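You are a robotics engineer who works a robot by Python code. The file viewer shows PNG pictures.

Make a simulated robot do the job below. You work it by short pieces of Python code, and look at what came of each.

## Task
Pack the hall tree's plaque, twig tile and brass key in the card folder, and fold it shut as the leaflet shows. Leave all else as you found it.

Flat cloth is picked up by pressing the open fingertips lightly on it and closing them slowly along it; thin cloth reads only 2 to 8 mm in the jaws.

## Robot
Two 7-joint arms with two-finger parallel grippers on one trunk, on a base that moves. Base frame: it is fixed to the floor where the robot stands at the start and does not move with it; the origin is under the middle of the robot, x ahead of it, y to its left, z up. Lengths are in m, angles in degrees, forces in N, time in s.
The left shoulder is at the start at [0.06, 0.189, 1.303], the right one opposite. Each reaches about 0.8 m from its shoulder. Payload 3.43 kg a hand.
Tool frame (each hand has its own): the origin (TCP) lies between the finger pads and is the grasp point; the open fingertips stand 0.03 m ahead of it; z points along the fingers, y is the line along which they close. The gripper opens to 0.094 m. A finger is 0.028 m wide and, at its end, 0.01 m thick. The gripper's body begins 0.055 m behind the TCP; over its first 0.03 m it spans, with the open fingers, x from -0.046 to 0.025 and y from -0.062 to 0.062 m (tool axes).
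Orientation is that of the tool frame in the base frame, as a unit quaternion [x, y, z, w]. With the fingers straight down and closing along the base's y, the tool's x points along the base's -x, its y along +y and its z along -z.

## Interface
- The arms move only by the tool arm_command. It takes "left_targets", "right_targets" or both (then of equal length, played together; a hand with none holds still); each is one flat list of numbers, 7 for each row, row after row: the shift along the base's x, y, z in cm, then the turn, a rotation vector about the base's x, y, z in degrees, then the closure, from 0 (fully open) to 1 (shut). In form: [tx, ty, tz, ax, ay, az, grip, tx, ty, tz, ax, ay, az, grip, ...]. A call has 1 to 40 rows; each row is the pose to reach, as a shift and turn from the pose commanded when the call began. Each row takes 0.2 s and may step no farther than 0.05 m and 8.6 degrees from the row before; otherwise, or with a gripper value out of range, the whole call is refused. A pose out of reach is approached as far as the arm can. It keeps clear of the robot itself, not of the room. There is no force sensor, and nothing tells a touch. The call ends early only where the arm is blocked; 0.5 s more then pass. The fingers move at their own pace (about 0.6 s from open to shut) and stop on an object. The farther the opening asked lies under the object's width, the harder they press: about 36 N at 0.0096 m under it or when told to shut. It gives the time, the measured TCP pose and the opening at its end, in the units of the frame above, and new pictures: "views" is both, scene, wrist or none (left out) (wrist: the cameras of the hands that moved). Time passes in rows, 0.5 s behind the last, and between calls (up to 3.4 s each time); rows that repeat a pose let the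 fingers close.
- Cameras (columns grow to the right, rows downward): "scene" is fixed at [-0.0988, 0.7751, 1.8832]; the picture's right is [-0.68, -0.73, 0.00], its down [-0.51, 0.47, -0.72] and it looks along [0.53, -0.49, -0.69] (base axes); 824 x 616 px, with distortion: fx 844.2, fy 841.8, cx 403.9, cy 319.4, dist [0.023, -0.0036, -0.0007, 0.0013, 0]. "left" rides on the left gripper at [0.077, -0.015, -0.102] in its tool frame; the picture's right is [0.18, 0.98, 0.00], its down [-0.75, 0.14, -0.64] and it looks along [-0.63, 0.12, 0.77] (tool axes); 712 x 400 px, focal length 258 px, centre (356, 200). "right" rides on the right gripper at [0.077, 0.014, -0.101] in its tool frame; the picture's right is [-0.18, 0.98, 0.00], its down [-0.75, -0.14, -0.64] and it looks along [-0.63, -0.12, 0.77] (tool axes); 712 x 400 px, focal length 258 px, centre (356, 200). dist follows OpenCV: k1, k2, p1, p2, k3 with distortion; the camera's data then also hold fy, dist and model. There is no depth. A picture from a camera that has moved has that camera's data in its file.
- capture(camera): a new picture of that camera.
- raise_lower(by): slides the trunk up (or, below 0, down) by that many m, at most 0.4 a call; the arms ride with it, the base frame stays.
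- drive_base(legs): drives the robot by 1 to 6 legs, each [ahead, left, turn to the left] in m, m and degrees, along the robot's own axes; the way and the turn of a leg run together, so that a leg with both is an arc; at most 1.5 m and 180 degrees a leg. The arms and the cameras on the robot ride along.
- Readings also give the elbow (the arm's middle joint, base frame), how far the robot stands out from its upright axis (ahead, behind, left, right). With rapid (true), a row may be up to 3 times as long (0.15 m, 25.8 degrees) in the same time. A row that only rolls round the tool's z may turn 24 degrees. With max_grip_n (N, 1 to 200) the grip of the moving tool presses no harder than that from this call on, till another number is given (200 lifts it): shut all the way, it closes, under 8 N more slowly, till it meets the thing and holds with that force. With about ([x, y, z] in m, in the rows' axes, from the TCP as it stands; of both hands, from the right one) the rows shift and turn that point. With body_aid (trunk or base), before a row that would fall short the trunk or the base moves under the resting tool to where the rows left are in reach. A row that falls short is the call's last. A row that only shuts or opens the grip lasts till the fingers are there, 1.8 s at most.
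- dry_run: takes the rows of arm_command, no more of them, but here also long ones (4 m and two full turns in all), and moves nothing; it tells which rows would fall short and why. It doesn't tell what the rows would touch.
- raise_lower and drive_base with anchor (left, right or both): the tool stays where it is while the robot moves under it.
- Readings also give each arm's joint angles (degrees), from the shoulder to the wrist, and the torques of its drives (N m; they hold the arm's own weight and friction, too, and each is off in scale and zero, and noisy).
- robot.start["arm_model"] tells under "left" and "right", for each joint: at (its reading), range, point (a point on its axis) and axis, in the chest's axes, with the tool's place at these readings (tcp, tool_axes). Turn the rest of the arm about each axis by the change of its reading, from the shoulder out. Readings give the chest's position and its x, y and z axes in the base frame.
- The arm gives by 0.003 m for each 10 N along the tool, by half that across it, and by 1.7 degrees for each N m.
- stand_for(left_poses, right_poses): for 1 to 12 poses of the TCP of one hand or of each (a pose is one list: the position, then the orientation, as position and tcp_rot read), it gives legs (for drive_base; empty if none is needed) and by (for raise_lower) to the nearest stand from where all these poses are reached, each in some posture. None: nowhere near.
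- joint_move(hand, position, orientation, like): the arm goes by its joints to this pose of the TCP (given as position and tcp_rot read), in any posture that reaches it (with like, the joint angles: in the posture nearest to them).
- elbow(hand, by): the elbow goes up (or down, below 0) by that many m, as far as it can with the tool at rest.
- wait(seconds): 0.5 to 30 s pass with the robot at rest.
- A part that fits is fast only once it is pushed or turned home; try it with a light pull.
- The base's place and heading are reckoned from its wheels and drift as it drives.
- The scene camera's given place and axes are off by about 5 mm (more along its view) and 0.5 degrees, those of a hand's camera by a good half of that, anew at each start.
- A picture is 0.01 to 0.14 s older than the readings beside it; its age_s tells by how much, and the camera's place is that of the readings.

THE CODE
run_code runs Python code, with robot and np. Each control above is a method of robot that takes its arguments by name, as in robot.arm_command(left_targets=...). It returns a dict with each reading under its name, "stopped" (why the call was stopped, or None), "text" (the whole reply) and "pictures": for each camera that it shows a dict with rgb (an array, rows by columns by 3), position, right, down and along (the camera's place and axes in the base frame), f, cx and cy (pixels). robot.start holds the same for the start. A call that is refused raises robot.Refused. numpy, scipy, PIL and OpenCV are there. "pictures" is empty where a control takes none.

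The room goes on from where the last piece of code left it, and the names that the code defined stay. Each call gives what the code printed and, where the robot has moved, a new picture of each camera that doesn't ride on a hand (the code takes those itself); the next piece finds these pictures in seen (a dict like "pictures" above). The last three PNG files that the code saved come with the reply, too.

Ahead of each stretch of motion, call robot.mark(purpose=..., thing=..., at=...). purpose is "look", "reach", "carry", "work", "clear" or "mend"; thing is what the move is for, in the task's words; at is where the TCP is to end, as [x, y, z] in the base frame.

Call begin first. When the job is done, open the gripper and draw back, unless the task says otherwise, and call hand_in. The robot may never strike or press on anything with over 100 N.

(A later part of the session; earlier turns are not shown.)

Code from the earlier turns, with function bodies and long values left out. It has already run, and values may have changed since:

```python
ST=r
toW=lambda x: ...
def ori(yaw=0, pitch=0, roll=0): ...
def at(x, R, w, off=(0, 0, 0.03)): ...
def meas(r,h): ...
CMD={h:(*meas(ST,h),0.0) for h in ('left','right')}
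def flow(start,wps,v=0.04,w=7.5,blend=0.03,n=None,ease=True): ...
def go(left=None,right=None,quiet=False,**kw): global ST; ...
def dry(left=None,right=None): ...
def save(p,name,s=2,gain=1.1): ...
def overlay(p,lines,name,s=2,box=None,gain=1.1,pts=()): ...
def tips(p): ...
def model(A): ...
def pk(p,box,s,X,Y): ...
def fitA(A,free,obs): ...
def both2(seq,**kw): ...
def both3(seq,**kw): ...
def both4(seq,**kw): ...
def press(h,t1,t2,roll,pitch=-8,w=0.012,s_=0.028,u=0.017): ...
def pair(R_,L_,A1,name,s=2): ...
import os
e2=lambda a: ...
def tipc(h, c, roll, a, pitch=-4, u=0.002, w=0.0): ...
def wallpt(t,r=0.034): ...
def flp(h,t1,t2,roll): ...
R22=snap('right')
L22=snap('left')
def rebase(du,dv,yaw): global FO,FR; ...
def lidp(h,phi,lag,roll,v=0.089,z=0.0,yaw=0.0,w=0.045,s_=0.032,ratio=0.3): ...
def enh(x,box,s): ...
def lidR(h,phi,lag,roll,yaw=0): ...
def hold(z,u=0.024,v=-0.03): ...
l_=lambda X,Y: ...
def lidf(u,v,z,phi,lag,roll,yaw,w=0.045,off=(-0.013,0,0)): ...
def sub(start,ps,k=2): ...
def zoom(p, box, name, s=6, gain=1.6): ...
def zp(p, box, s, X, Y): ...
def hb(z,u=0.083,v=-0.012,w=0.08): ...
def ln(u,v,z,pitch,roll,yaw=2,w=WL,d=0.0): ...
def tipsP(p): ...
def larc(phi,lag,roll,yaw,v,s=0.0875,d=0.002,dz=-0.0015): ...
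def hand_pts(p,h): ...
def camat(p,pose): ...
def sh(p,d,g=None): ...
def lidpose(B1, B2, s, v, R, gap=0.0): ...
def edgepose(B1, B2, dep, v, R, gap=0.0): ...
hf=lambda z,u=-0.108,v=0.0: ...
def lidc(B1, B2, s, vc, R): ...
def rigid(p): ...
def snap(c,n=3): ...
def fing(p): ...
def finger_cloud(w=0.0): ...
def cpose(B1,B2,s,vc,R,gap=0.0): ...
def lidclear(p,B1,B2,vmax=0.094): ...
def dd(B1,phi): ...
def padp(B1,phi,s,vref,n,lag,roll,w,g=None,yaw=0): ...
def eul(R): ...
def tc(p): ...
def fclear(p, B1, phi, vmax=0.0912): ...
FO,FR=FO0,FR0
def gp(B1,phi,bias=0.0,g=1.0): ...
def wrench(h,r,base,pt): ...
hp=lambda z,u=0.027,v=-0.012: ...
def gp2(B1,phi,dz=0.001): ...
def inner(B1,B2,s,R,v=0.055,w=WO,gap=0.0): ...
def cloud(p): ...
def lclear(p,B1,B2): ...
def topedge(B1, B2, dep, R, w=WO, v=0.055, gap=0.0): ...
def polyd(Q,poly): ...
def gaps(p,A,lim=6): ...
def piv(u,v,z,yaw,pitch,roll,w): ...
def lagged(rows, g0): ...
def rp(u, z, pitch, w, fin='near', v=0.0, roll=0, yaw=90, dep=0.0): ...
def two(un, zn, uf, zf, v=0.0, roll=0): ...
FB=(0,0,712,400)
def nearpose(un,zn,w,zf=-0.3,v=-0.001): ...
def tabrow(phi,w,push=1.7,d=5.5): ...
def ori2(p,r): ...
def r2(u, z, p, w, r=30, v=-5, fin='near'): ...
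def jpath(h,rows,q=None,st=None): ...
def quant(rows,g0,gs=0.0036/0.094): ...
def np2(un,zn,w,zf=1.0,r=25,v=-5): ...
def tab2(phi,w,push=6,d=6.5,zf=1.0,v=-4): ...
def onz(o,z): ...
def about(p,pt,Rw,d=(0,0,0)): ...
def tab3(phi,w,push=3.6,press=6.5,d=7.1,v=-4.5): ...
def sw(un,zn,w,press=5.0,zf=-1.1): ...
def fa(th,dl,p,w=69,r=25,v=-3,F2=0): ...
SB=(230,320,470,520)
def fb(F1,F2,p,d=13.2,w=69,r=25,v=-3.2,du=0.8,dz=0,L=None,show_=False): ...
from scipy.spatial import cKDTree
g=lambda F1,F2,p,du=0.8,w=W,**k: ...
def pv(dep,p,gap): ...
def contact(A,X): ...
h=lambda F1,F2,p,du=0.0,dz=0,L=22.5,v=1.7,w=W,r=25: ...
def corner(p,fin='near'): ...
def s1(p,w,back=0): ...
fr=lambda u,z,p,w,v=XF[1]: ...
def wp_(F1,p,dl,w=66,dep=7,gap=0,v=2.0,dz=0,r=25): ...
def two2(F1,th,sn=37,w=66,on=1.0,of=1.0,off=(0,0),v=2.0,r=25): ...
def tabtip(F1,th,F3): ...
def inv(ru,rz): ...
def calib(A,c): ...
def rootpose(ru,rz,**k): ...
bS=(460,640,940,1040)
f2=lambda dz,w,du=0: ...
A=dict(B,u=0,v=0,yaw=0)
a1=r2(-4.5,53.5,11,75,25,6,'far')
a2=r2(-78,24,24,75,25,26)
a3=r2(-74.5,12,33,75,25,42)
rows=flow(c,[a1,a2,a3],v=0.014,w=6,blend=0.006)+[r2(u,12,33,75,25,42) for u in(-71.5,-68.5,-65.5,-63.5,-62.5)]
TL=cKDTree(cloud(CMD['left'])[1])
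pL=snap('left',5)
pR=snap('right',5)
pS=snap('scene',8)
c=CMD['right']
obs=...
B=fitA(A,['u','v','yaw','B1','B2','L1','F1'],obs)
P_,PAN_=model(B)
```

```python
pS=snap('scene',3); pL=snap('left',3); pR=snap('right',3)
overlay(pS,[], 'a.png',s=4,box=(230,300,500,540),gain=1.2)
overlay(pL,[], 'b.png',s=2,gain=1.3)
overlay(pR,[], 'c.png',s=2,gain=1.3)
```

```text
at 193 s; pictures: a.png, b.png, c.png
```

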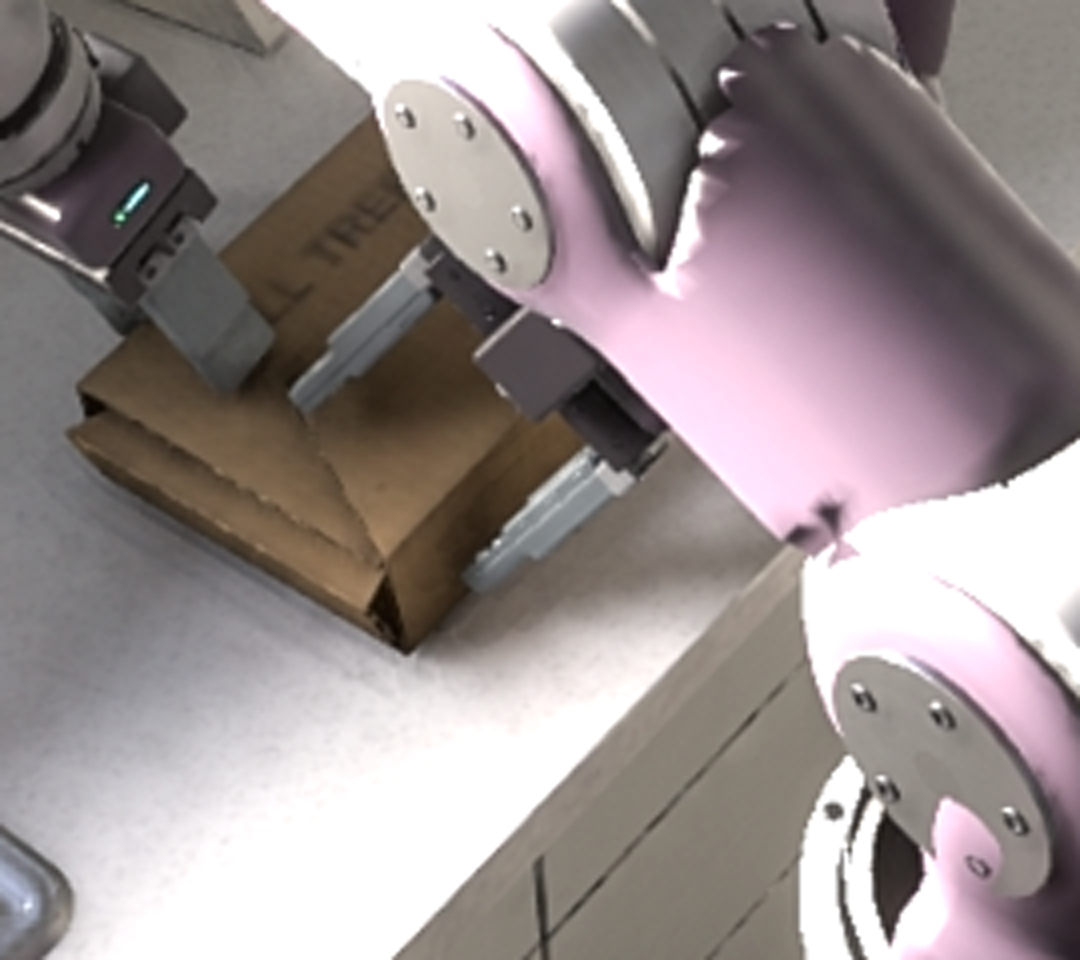

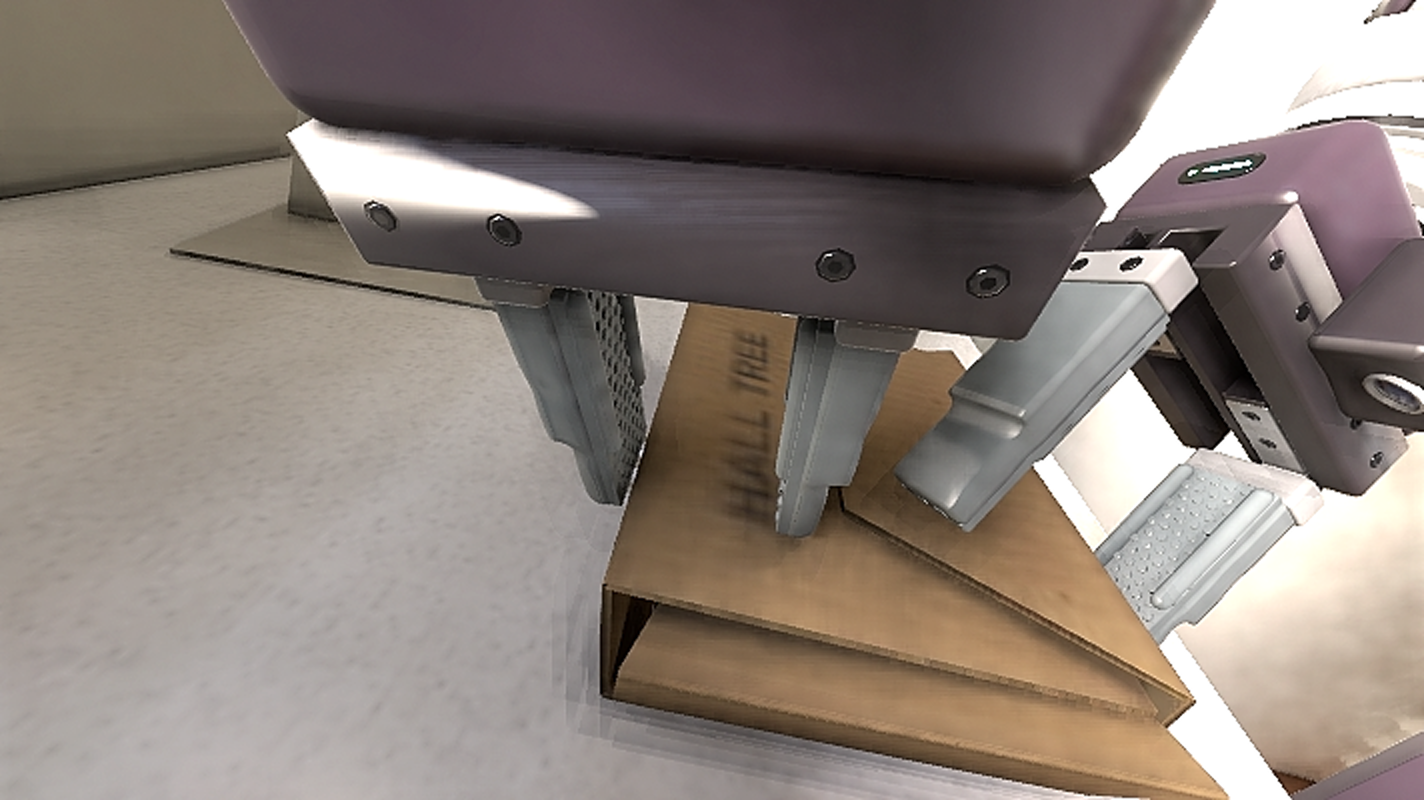

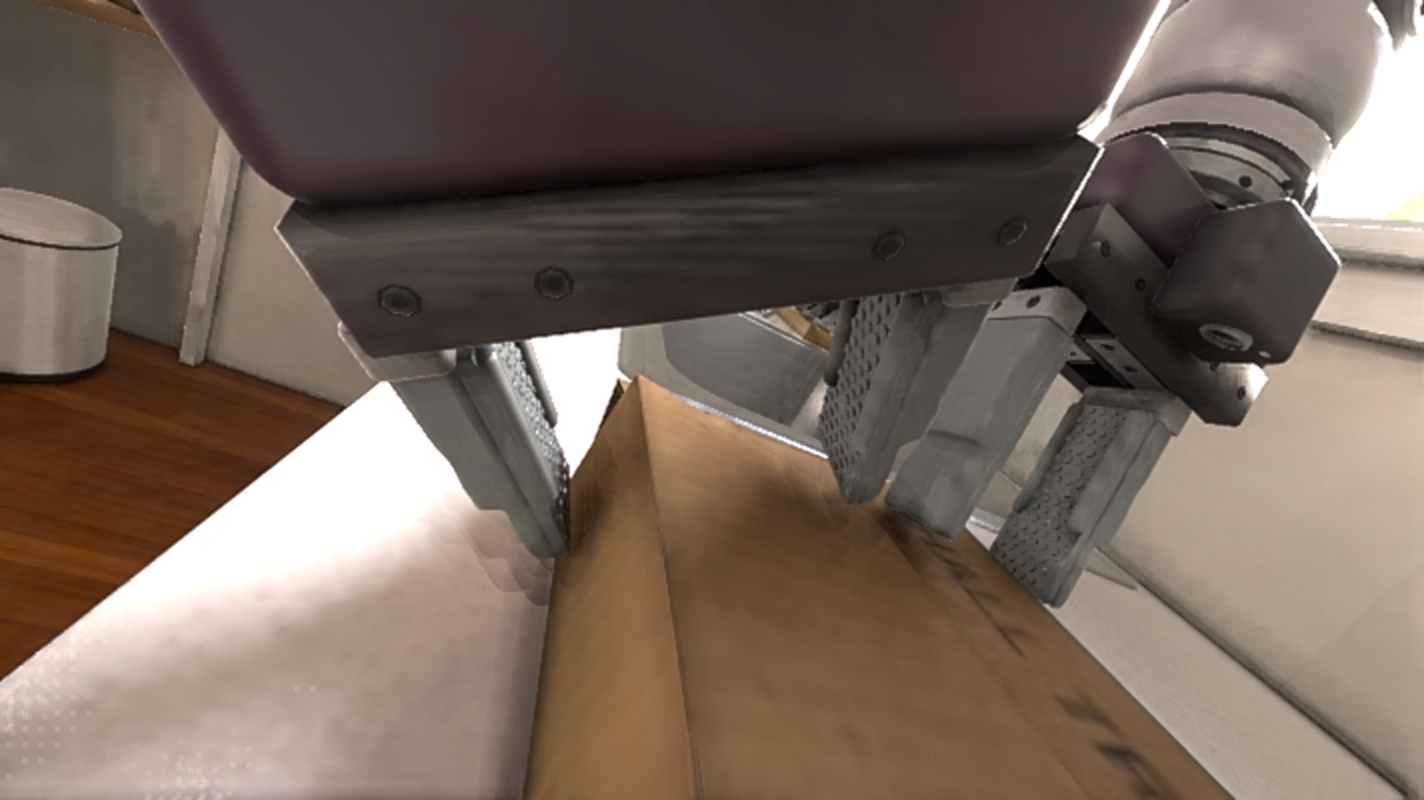

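```python
robot.mark(purpose='work',thing='card folder (square the closed box)',at=(CMD['left'][0]+FR@np.array([-0.0035,0,0])).tolist())
L=[sh(CMD['left'],(-0.0035*t,0,0)) for t in (0.4,0.8,1)]
Rr=[sh(CMD['right'],(0.002*t,0,0)) for t in (0.4,0.8,1)]
pL0,pR0,pS0=pL,pR,pS
r=go(L,Rr)
for h in('left','right'):
    print(h,((meas(ST,h)[0]-CMD[h][0])@FR*1000).round(1))
pS=snap('scene',3); pL=snap('left',3); pR=snap('right',3)
_,PAN=model(B)
overlay(pS,PAN, 'a.png',s=5,box=SB,gain=1.2)
overlay(pL,PAN, 'b.png',s=2,gain=1.3)
overlay(pR,PAN, 'c.png',s=2,gain=1.3)
```

```text
left tip [59.7 50.  46.4] err [ 7.1 -0.1  2.8] aerr [-0.1 -0.8  0.3] w 0.0428 q [-6.9, 65.2, 8.7, 69.7, 26.6, 47.3, -103.8] tq [-2.08, -10.96, -2.73, 3.67, -0.6, 2.77, -0.09]
right tip [-38.7  54.6  36.7] err [-5.9  0.3 -0.2] aerr [0.1 1.3 0.4] w 0.077 q [-29.4, 24.9, 70.0, 79.1, -17.0, -33.9, -52.8] tq [3.57, -13.65, -11.21, -7.28, 1.45, -2.27, -0.49]
left [ 7.1 -0.1  2.8]
right [-5.9  0.3 -0.2]
at 193 s; pictures: scene, a.png, b.png, c.png
```

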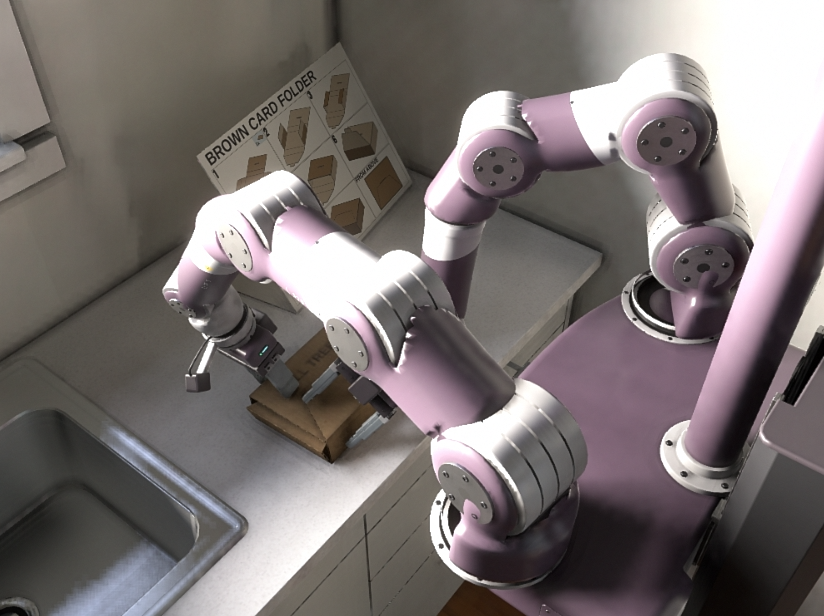

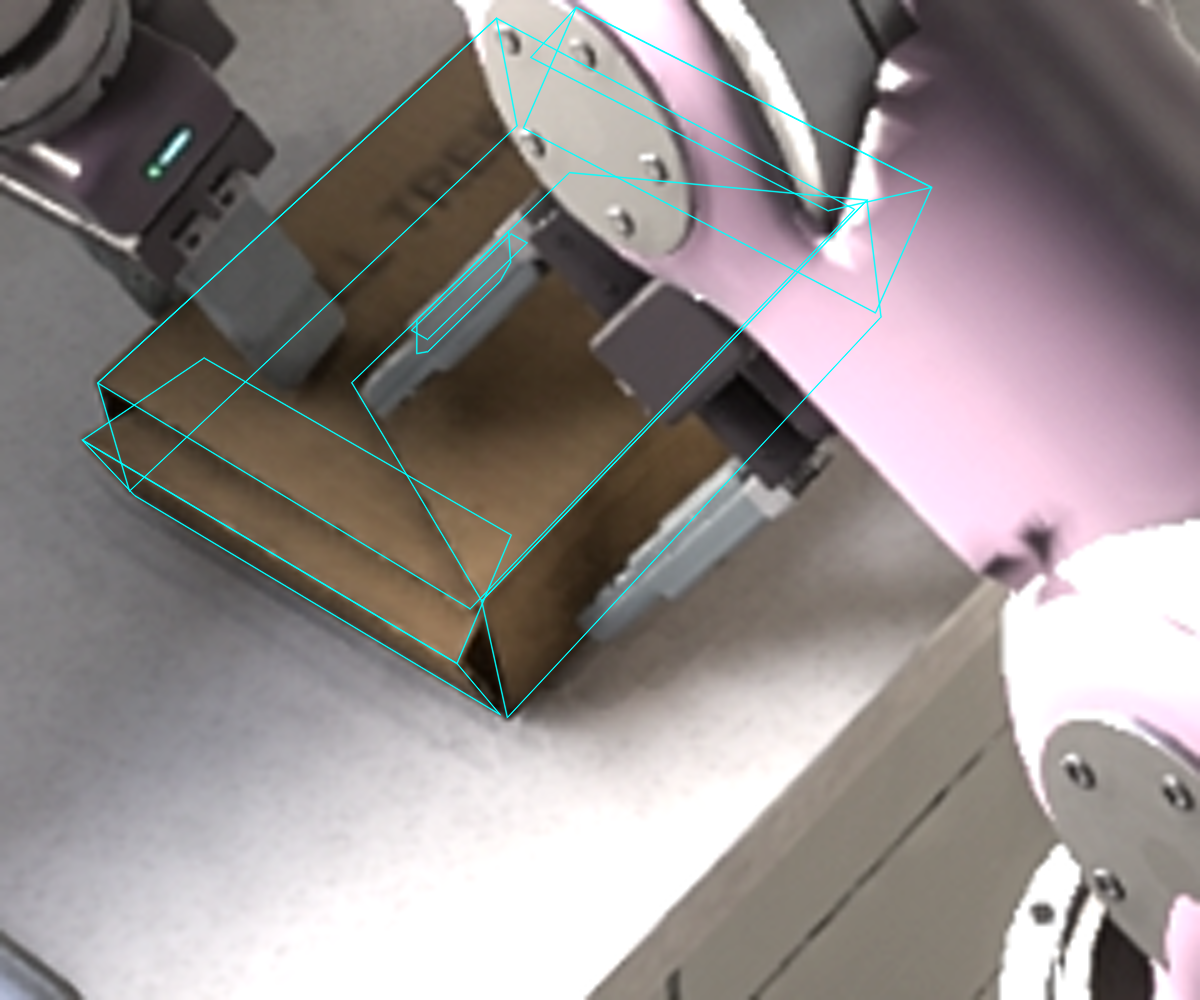

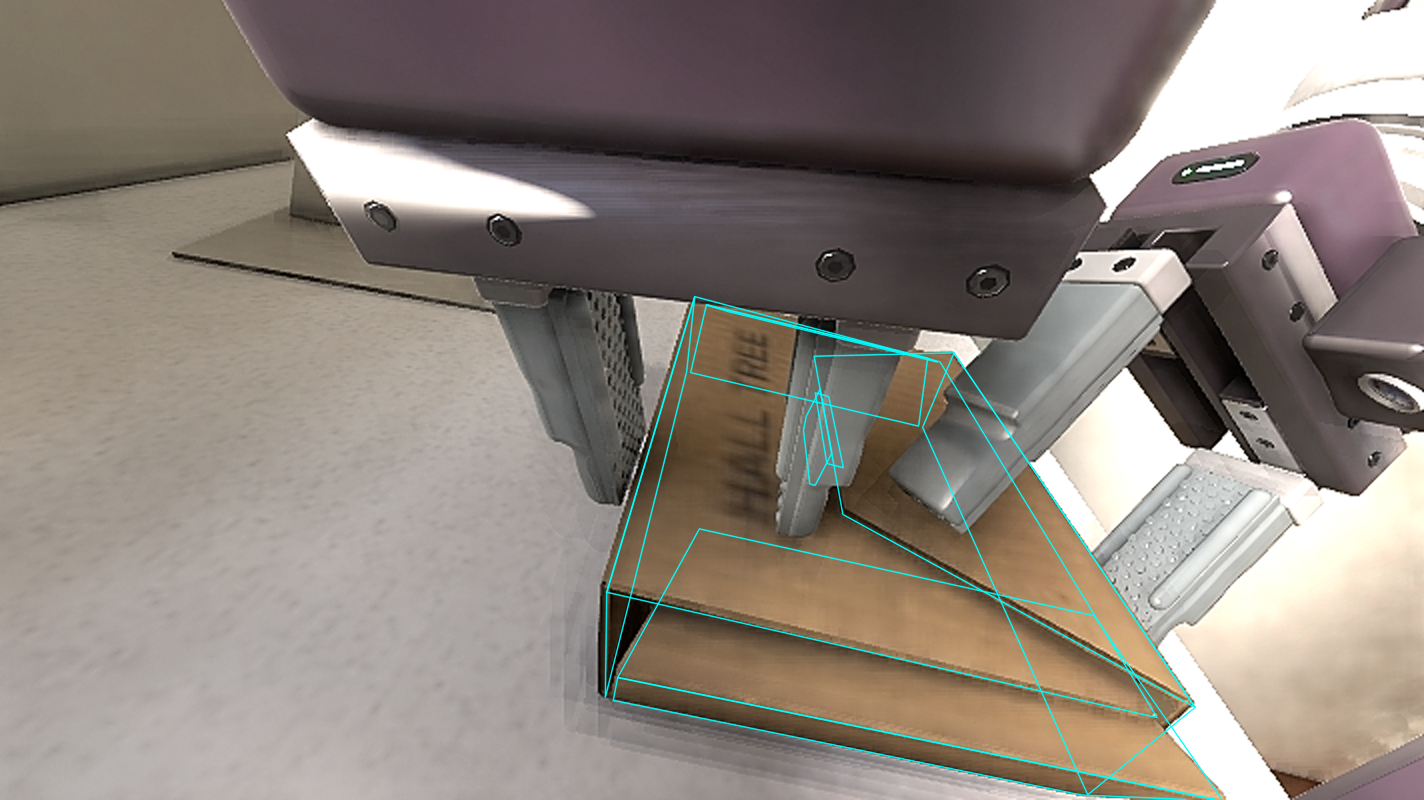

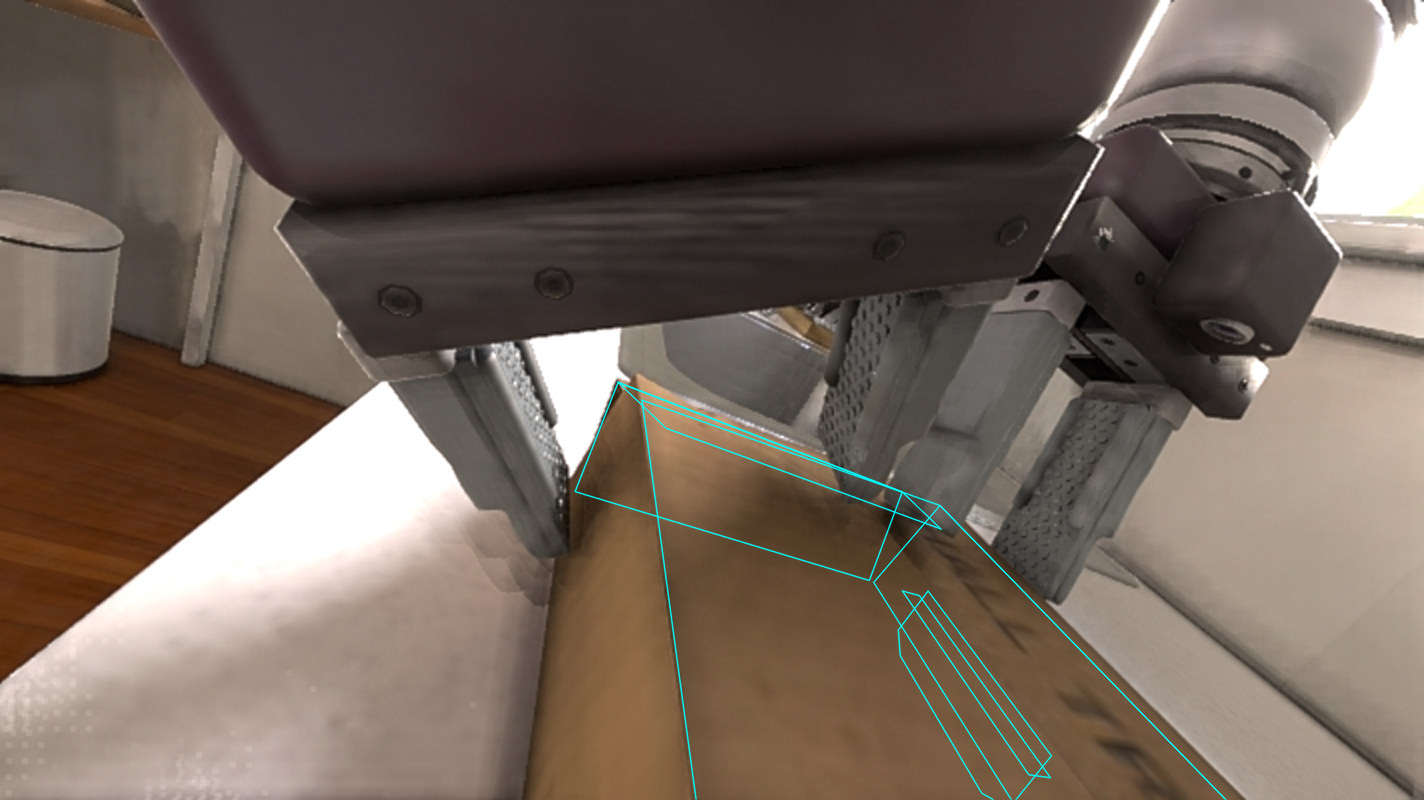

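```python
FO_b,FR_b=FO.copy(),FR.copy()
rebase(4.0,0.1,0.9)
A=dict(B,u=0,v=0,yaw=0)
def side(h,v,z,roll,w,u=0,pitch=0):
    # leading (upper) fingertip corners at |v|,z ; mm
    s=1 if h=='left' else -1
    R=ori(-90*s,pitch,-roll*s)
    return at((u/1000,s*v/1000,z/1000),R,w/1000,off=(-0.0135,0,0.03))
for h in('left','right'):
    print(h,tc(CMD[h]),eul(CMD[h][1]) if True else '')
    p=side(h,110,30,46,60); print(tipsP(p).round(0)); print(p[1].T@FR)
    jpath(h,flow(CMD[h],[side(h,140,40,46,60),side(h,75,30,46,60)],v=0.04,w=12,ease=False))
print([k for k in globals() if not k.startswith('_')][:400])
```

```text
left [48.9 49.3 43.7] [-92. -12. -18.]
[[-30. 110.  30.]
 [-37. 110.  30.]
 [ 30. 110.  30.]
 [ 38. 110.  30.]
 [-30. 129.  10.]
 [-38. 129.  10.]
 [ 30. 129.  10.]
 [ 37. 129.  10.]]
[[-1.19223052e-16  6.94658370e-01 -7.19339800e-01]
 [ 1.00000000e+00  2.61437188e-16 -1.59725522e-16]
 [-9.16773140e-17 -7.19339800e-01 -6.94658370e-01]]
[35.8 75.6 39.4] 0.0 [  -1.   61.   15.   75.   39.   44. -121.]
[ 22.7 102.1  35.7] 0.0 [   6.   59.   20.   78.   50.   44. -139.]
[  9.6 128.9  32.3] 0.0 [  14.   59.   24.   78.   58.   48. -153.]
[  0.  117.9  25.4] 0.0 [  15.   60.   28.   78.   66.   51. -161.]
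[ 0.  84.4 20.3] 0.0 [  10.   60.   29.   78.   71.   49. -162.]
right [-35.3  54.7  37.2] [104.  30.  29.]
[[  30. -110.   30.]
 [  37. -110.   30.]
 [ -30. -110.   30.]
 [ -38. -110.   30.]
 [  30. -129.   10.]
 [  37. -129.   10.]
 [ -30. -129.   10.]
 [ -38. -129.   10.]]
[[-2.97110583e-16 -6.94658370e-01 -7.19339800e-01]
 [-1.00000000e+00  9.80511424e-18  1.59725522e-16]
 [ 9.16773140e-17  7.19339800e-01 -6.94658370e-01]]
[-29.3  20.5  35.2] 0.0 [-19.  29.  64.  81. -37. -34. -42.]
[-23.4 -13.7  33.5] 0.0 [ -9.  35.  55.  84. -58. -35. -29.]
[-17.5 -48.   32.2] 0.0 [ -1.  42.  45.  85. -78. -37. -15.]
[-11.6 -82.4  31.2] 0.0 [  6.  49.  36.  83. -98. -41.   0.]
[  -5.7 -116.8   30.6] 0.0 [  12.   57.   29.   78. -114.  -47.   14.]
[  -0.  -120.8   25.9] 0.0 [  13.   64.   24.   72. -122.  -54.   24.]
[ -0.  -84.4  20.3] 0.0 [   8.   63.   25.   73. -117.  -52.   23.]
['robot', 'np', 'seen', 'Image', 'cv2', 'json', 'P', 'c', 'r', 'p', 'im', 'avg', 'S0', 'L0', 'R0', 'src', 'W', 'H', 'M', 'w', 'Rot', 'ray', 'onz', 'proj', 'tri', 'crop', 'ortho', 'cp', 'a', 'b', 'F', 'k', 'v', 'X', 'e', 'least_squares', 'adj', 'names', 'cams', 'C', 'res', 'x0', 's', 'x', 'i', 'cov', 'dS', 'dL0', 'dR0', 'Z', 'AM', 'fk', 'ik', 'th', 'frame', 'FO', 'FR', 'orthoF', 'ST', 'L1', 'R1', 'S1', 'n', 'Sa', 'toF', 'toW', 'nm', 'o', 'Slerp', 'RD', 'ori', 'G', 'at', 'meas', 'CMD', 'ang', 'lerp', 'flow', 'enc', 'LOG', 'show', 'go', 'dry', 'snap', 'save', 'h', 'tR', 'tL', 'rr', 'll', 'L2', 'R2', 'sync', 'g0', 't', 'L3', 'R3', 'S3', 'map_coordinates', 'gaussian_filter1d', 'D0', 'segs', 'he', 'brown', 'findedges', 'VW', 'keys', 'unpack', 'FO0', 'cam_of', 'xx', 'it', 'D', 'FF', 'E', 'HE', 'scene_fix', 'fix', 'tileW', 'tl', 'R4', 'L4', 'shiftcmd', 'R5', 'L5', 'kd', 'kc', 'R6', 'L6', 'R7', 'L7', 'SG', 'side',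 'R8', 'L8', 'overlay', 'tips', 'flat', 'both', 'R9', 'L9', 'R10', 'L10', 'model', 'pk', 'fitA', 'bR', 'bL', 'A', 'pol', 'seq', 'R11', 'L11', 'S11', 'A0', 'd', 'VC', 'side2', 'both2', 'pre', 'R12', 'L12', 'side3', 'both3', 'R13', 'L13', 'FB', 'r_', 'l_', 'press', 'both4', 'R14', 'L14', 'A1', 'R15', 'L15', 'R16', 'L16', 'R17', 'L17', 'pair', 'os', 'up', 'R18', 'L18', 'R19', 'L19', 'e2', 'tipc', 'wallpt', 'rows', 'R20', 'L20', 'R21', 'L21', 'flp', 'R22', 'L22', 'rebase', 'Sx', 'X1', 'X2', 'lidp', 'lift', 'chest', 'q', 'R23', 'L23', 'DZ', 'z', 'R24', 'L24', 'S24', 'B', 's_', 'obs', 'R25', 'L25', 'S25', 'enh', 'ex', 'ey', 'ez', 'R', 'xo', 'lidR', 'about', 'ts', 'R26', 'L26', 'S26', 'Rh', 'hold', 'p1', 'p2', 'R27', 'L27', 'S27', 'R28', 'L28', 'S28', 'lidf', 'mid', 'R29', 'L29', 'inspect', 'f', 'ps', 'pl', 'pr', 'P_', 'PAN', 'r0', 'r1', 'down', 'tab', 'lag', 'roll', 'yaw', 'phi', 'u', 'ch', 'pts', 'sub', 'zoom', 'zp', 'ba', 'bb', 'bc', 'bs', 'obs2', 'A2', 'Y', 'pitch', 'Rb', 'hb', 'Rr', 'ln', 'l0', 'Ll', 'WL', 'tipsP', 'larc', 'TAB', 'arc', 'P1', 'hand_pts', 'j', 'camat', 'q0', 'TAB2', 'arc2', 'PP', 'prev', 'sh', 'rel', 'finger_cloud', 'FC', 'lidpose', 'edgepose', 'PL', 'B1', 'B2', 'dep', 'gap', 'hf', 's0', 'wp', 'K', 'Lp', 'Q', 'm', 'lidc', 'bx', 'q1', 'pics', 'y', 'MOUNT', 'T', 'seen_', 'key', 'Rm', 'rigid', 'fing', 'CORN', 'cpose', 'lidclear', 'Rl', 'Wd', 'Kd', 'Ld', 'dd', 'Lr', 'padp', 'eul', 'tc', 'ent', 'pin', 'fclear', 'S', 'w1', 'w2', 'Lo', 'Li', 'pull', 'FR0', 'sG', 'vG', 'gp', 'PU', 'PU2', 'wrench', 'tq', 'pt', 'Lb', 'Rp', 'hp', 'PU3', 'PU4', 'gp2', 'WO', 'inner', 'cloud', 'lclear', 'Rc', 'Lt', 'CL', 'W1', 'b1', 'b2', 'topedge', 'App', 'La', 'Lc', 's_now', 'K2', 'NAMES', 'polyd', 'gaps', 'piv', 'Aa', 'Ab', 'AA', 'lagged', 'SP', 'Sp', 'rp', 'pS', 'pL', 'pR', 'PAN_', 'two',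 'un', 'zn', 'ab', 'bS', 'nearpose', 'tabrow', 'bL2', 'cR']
at 193 s; pictures: none, as the robot has not moved
```

```python
for h in('left','right'): print(h,[j['range'] for j in robot.start['arm_model'][h]['joints']] if 'joints' in robot.start['arm_model'][h] else robot.start['arm_model'][h])
overlay(pS,[], 'a.png',s=5,box=(190,35,430,260),gain=1.4)
def sv(p,n,g=1.3):
    overlay(p,[],n,s=2,gain=g)
sv(L22,'b.png'); sv(R22,'c.png')
print(os.listdir('.'))
```

```text
left {'at': [49.38, 32.29, 4.33, 105.1, -0.03, 38.25, -49.36], 'range': [[-129.0, 129.0], [-18.0, 155.0], [-26.0, 95.0], [2.0, 147.0], [-164.0, 164.0], [-115.0, 55.0], [-172.0, 172.0]], 'point': [[0.0585, 0.1869, -0.0992], [0.0584, 0.1867, 0.0008], [0.1134, 0.2509, 0.1352], [0.1931, 0.3437, 0.2422], [0.2458, 0.4051, 0.1959], [0.3201, 0.4919, 0.0517], [0.3203, 0.492, -0.0183]], 'axis': [[-0.0012, -0.0016, 1.0], [-0.759, 0.6511, 0.0001], [-0.759, 0.6511, 0.0001], [-0.759, 0.6511, 0.0001], [-0.4044, -0.4715, 0.7837], [-0.7588, 0.6514, 0.0004], [-0.0015, -0.0023, 1.0]], 'slides': [False, False, False, False, False, False, False], 'tcp': [0.3204, 0.4923, -0.1533], 'tool_axes': [[-1.0, 0.0, -0.0015], [0.0, 1.0, 0.0023], [0.0015, 0.0023, -1.0]]}
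right {'at': [-36.97, 34.22, 9.82, 113.49, 0.05, 22.45, 36.91], 'range': [[-129.0, 129.0], [-18.0, 155.0], [-26.0, 95.0], [2.0, 147.0], [-164.0, 164.0], [-115.0, 55.0], [-172.0, 172.0]], 'point': [[0.0585, -0.1908, -0.0998], [0.0584, -0.1909, 0.0002], [0.1295, -0.1375, 0.1316], [0.2375, -0.0563, 0.2219], [0.2896, -0.017, 0.1553], [0.346, 0.0256, -0.0145], [0.3461, 0.0257, -0.0845]], 'axis': [[0.0012, 0.0016, -1.0], [-0.6013, 0.799, 0.0005], [-0.6013, 0.799, 0.0005], [-0.6013, 0.799, 0.0005], [0.3066, 0.2314, -0.9233], [-0.6007, 0.7995, 0.0009], [0.0015, 0.0022, -1.0]], 'slides': [False, False, False, False, False, False, False], 'tcp': [0.3463, 0.026, -0.2195], 'tool_axes': [[-1.0, -0.0001, -0.0015], [-0.0001, 1.0, 0.0022], [0.0015, 0.0022, -1.0]]}
['now.json', '.link', 'left0.png', 'r.png', 'leaf.png', '.new', 'a.png', '.mark', 'c.png', 's.png', '.shown', 'right0.png', 'l.png', 'scene0.png', 'printed.txt', 'pics', 'b.png']
at 193 s; pictures: a.png, b.png, c.png
```

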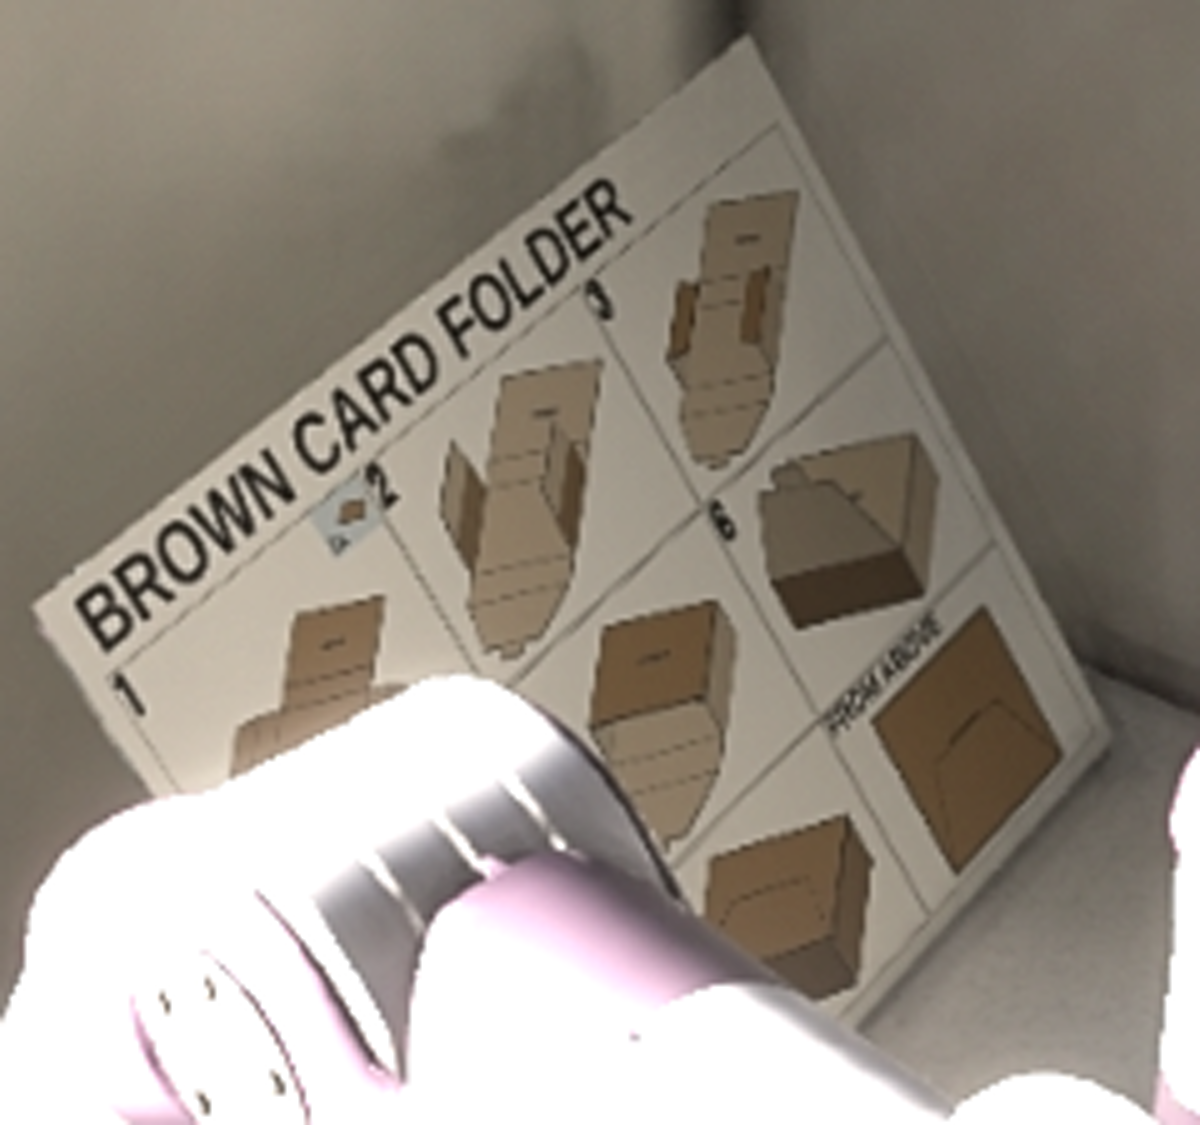

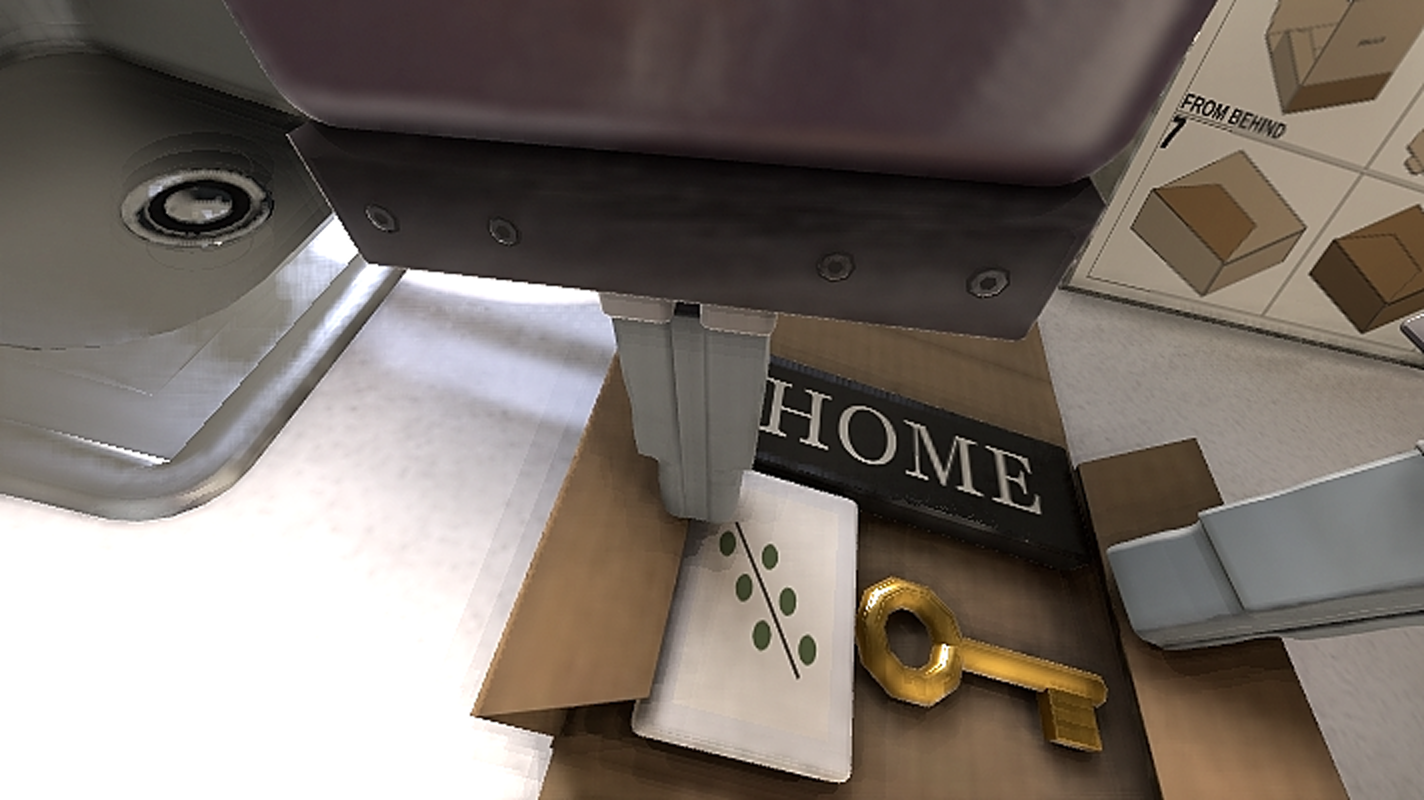

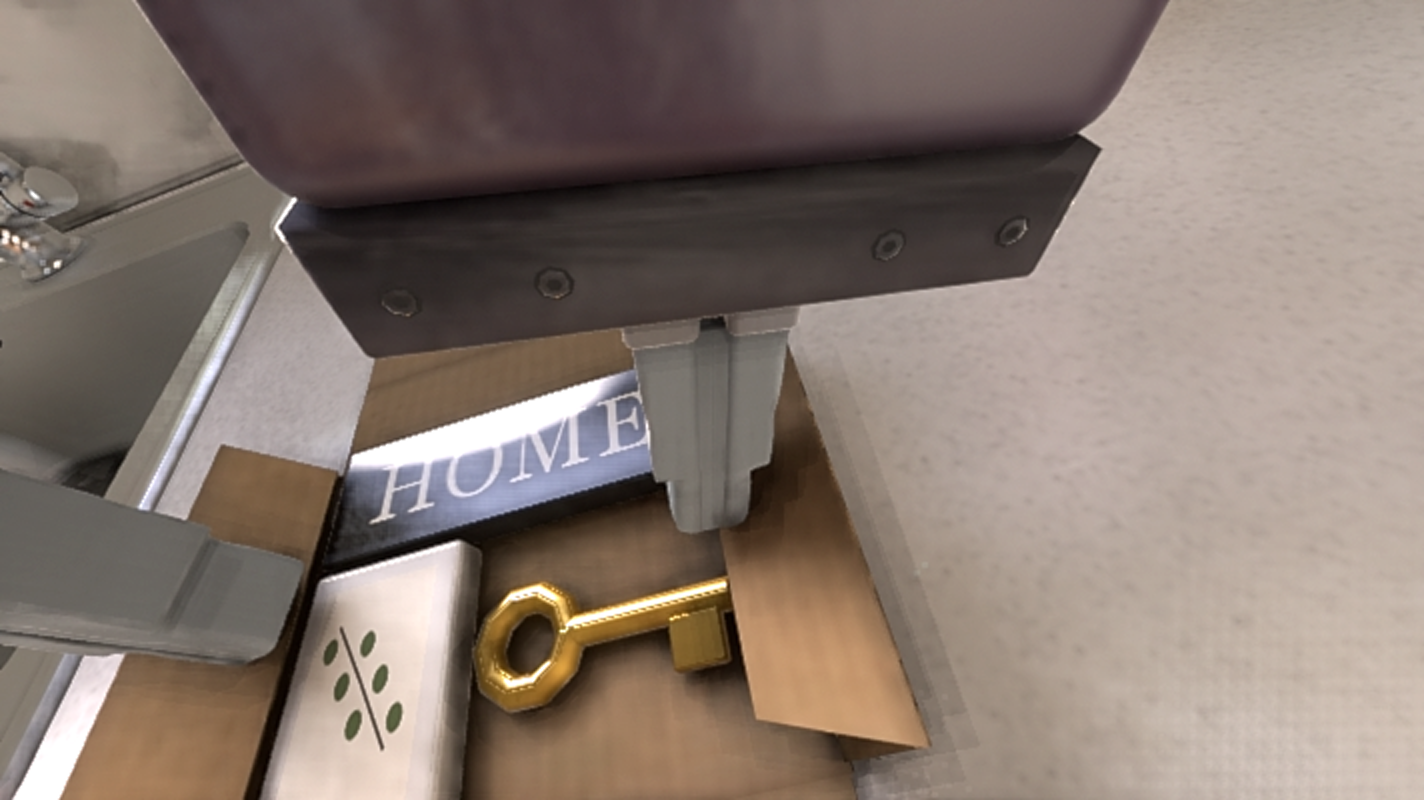

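```python
def sidep(h,v,z,roll=40,w=60,u=0,pitch=0):
    s=1 if h=='left' else -1
    return at((u/1000,s*v/1000,z/1000),ori(-90*s,pitch,-roll*s),w/1000,off=(-0.0135,0,0.03))
l0,r0=CMD['left'],CMD['right']
UL=[sh(l0,(0.0035,0,0)),sh(l0,(0.0075,0,0.002)),sh(l0,(0.0105,0,0.009))]
UR=[sh(r0,(-0.003,0,0)),sh(r0,(-0.007,0,0)),sh(r0,(-0.012,0,0.005))]
WLp=[sh(l0,(0.011,0.005,0.028)),sidep('left',118,78,33,55,u=22,pitch=-4),sidep('left',122,45),sidep('left',116,30)]
WRp=[sh(r0,(-0.018,-0.012,0.035)),sidep('right',20,92,33,66,u=-22,pitch=14),sidep('right',138,72),sidep('right',138,35),sidep('right',133,23)]
Rr=flow(UR[-1],WRp,v=0.036,w=7,blend=0.03)
Ll=flow(UL[-1],WLp,v=0.03,w=7,blend=0.025,n=len(Rr))
Ll=quant(UL+Ll,l0[2]); Rr=quant(UR+Rr,r0[2])
for a,b in zip(Ll,Rr):
    print(tc(a),round(94*(1-a[2])),gaps(a,A,10),'|',tc(b),round(94*(1-b[2])),gaps(b,A,10), 'hh',round(cKDTree(cloud(a)[1]).query(cloud(b)[1])[0].min()*1000))
jpath('left',Ll); jpath('right',Rr); dry(Ll,Rr);
```

```text
[52.4 49.3 43.7] 41 {'L2-': 0.6, 'B1+': -0.4, 'B2+': -1.0, 'B2-': -0.6, 'F2-': 9.0, 'zmin': 34.6} | [-38.3  54.7  37.2] 75 {'B2-': 9.0, 'F1+': -0.9, 'F2-': 4.8, 'zmin': 8.0} hh 20
[56.4 49.3 45.7] 41 {'L2-': 1.3, 'B1+': -0.3, 'B2+': -0.3, 'B2-': 0.4, 'zmin': 36.6} | [-42.3  54.7  37.2] 75 {'B2-': 9.1, 'F1+': 0.2, 'F2-': 4.7, 'zmin': 8.0} hh 28
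[59.4 49.3 52.7] 41 {'L2-': 6.5, 'B1+': 3.5, 'B2+': 3.5, 'B2-': 7.3, 'zmin': 43.6} | [-47.3  54.7  42.2] 75 {'F1+': 5.7, 'F2-': 9.6, 'zmin': 13.0} hh 36
[59.6 51.5 61. ] 41 {'B1+': 8.6, 'B2+': 8.6, 'zmin': 51.9} | [-50.2  48.9  56.8] 75 {'zmin': 27.6} hh 40
[55.5 62.6 70.3] 41 {'zmin': 61.2} | [-46.6  27.6  73.7] 75 {'zmin': 46.9} hh 42
[48.6 76.4 71.2] 45 {'zmin': 61.8} | [-38.3   7.3  77.7] 71 {'F1+': 9.0, 'F2+': 9.0, 'zmin': 55.0} hh 57
[41.6 90.2 70.9] 45 {'zmin': 61.6} | [-29.8 -13.1  81. ] 71 {'zmin': 61.7} hh 88
[ 34.7 104.   70.8] 50 {'zmin': 61.3} | [-21.2 -39.6  81.8] 66 {'zmin': 66.5} hh 127
[ 27.3 117.4  69.7] 50 {'zmin': 60.4} | [-14.9 -69.1  77.5] 66 {'zmin': 64.3} hh 168
[ 18.5 127.5  63.1] 56 {'zmin': 53.9} | [ -9.3 -98.8  72.1] 66 {'zmin': 60.6} hh 205
[  9.6 131.   51.1] 56 {'zmin': 42.1} | [  -3.7 -128.4   66.3] 60 {'zmin': 56.6} hh 238
[  2.1 131.1  37. ] 60 {'zmin': 28.3} | [  -0.  -148.3   45.6] 60 {'zmin': 36.9} hh 259
[ -0.  128.2  26.1] 60 {'zmin': 17.4} | [   0.  -146.7   23.3] 60 {'zmin': 14.6} hh 254
[  0.  126.3  21.3] 60 {'zmin': 12.6} | [   0.  -143.3   14.3] 60 {'zmin': 5.6} hh 249
[52.4 49.3 43.7] 0.0 [  -7.   67.    8.   68.   26.   49. -103.]
[56.4 49.3 45.7] 0.0 [  -7.   67.    8.   67.   26.   50. -103.]
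[59.4 49.3 52.7] 0.0 [  -7.   67.    7.   67.   25.   50. -102.]
[59.6 51.5 61. ] 0.0 [  -6.   66.    7.   68.   25.   51. -102.]
[55.5 62.6 70.3] 0.0 [  -5.   62.    9.   72.   27.   50. -106.]
[48.6 76.4 71.2] 0.0 [  -2.   60.   11.   75.   32.   47. -113.]
[41.6 90.2 70.9] 0.0 [   1.   57.   13.   78.   37.   45. -120.]
[ 34.7 104.   70.8] 0.0 [   4.   56.   15.   80.   41.   45. -127.]
[ 27.3 117.4  69.7] 0.0 [   7.   54.   18.   82.   46.   44. -134.]
[ 18.5 127.5  63.1] 0.0 [  10.   54.   20.   83.   51.   44. -143.]
[  9.6 131.   51.1] 0.0 [  12.   54.   23.   83.   57.   45. -150.]
[  2.1 131.1  37. ] 0.0 [  14.   55.   26.   83.   62.   45. -157.]
[ -0.  128.2  26.1] 0.0 [  14.   57.   27.   82.   64.   45. -159.]
[  0.  126.3  21.3] 0.0 [  14.   58.   27.   81.   64.   45. -159.]
[-38.3  54.7  37.2] 0.0 [-30.  26.  70.  78. -15. -35. -55.]
[-42.3  54.7  37.2] 0.0 [-30.  25.  71.  78. -14. -35. -55.]
[-47.3  54.7  42.2] 0.0 [-31.  23.  71.  80. -14. -35. -55.]
[-50.2  48.9  56.8] 0.0 [-30.  20.  71.  83. -15. -35. -55.]
[-46.6  27.6  73.7] 0.0 [-24.  18.  66.  89. -28. -32. -45.]
[-38.3   7.3  77.7] 0.0 [-17.  22.  58.  92. -45. -31. -32.]
[-29.8 -13.1  81. ] 0.0 [-11.  28.  48.  95. -62. -31. -17.]
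[-21.2 -39.6  81.8] 0.0 [ -4.  35.  38.  97. -81. -33.  -2.]
[-14.9 -69.1  77.5] 0.0 [  2.  41.  31.  95. -96. -36.   8.]
[ -9.3 -98.8  72.1] 0.0 [   7.   47.   26.   91. -110.  -40.   17.]
[  -3.7 -128.4   66.3] 0.0 [  11.   53.   22.   86. -121.  -46.   24.]
[  -0.  -148.3   45.6] 0.0 [  14.   60.   19.   80. -127.  -50.   27.]
[   0.  -146.7   23.3] 0.0 [  14.   64.   19.   77. -126.  -49.   26.]
[   0.  -143.3   14.3] 0.0 [  13.   65.   19.   76. -125.  -49.   26.]
every row is in reach
at 193 s; pictures: scene
```

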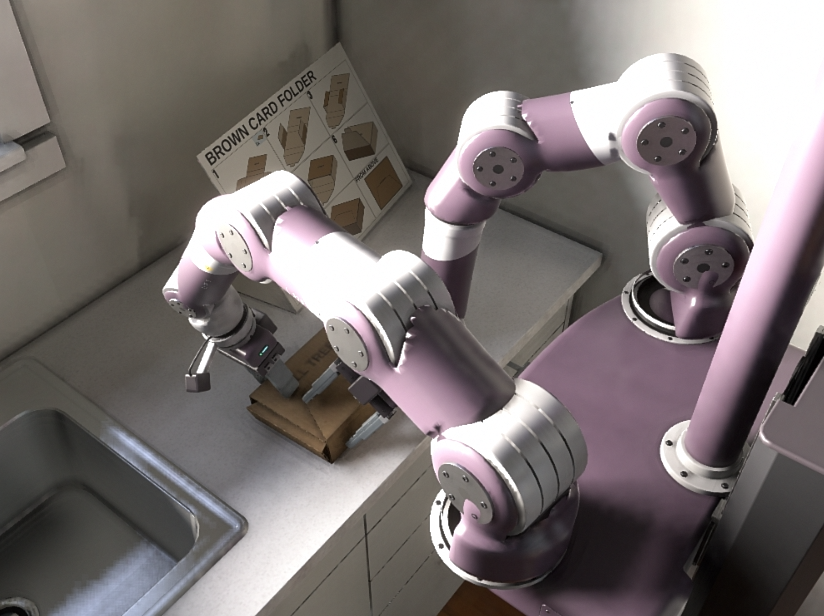

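```python
print('leaflet corners',onz((pS,411,182),0.0),onz(pk(L22,FB,2,1060,290),0.0))
robot.mark(purpose='clear',thing='card folder',at=Ll[3][0].tolist())
r=go(Ll[:4],Rr[:4])
pS=snap('scene',3); pL=snap('left',3); pR=snap('right',3)
_,PAN=model(A)
overlay(pS,PAN, 'a.png',s=5,box=SB,gain=1.2)
overlay(pL,PAN, 'b.png',s=2,gain=1.3)
overlay(pR,[], 'c.png',s=2,gain=1.3)
```

```text
leaflet corners [ 222.8 -529. ] [ 166.6 -100.6]
left tip [59.4 50.4 62.6] err [-0.2 -0.9  1.6] aerr [-0.3 -0.1  0.1] w 0.0414 q [-6.5, 64.7, 7.6, 68.7, 25.1, 50.7, -102.6] tq [-0.47, -16.51, -9.5, -3.59, 0.23, 0.32, 0.02]
right tip [-49.5  50.2  57.8] err [0.8 1.2 1. ] aerr [0.2 0.1 0.1] w 0.0754 q [-29.8, 19.0, 71.3, 84.1, -15.2, -35.4, -54.5] tq [-1.0, -9.47, -6.98, -2.29, 0.16, -0.92, -0.06]
at 194 s; pictures: scene, a.png, b.png, c.png
```

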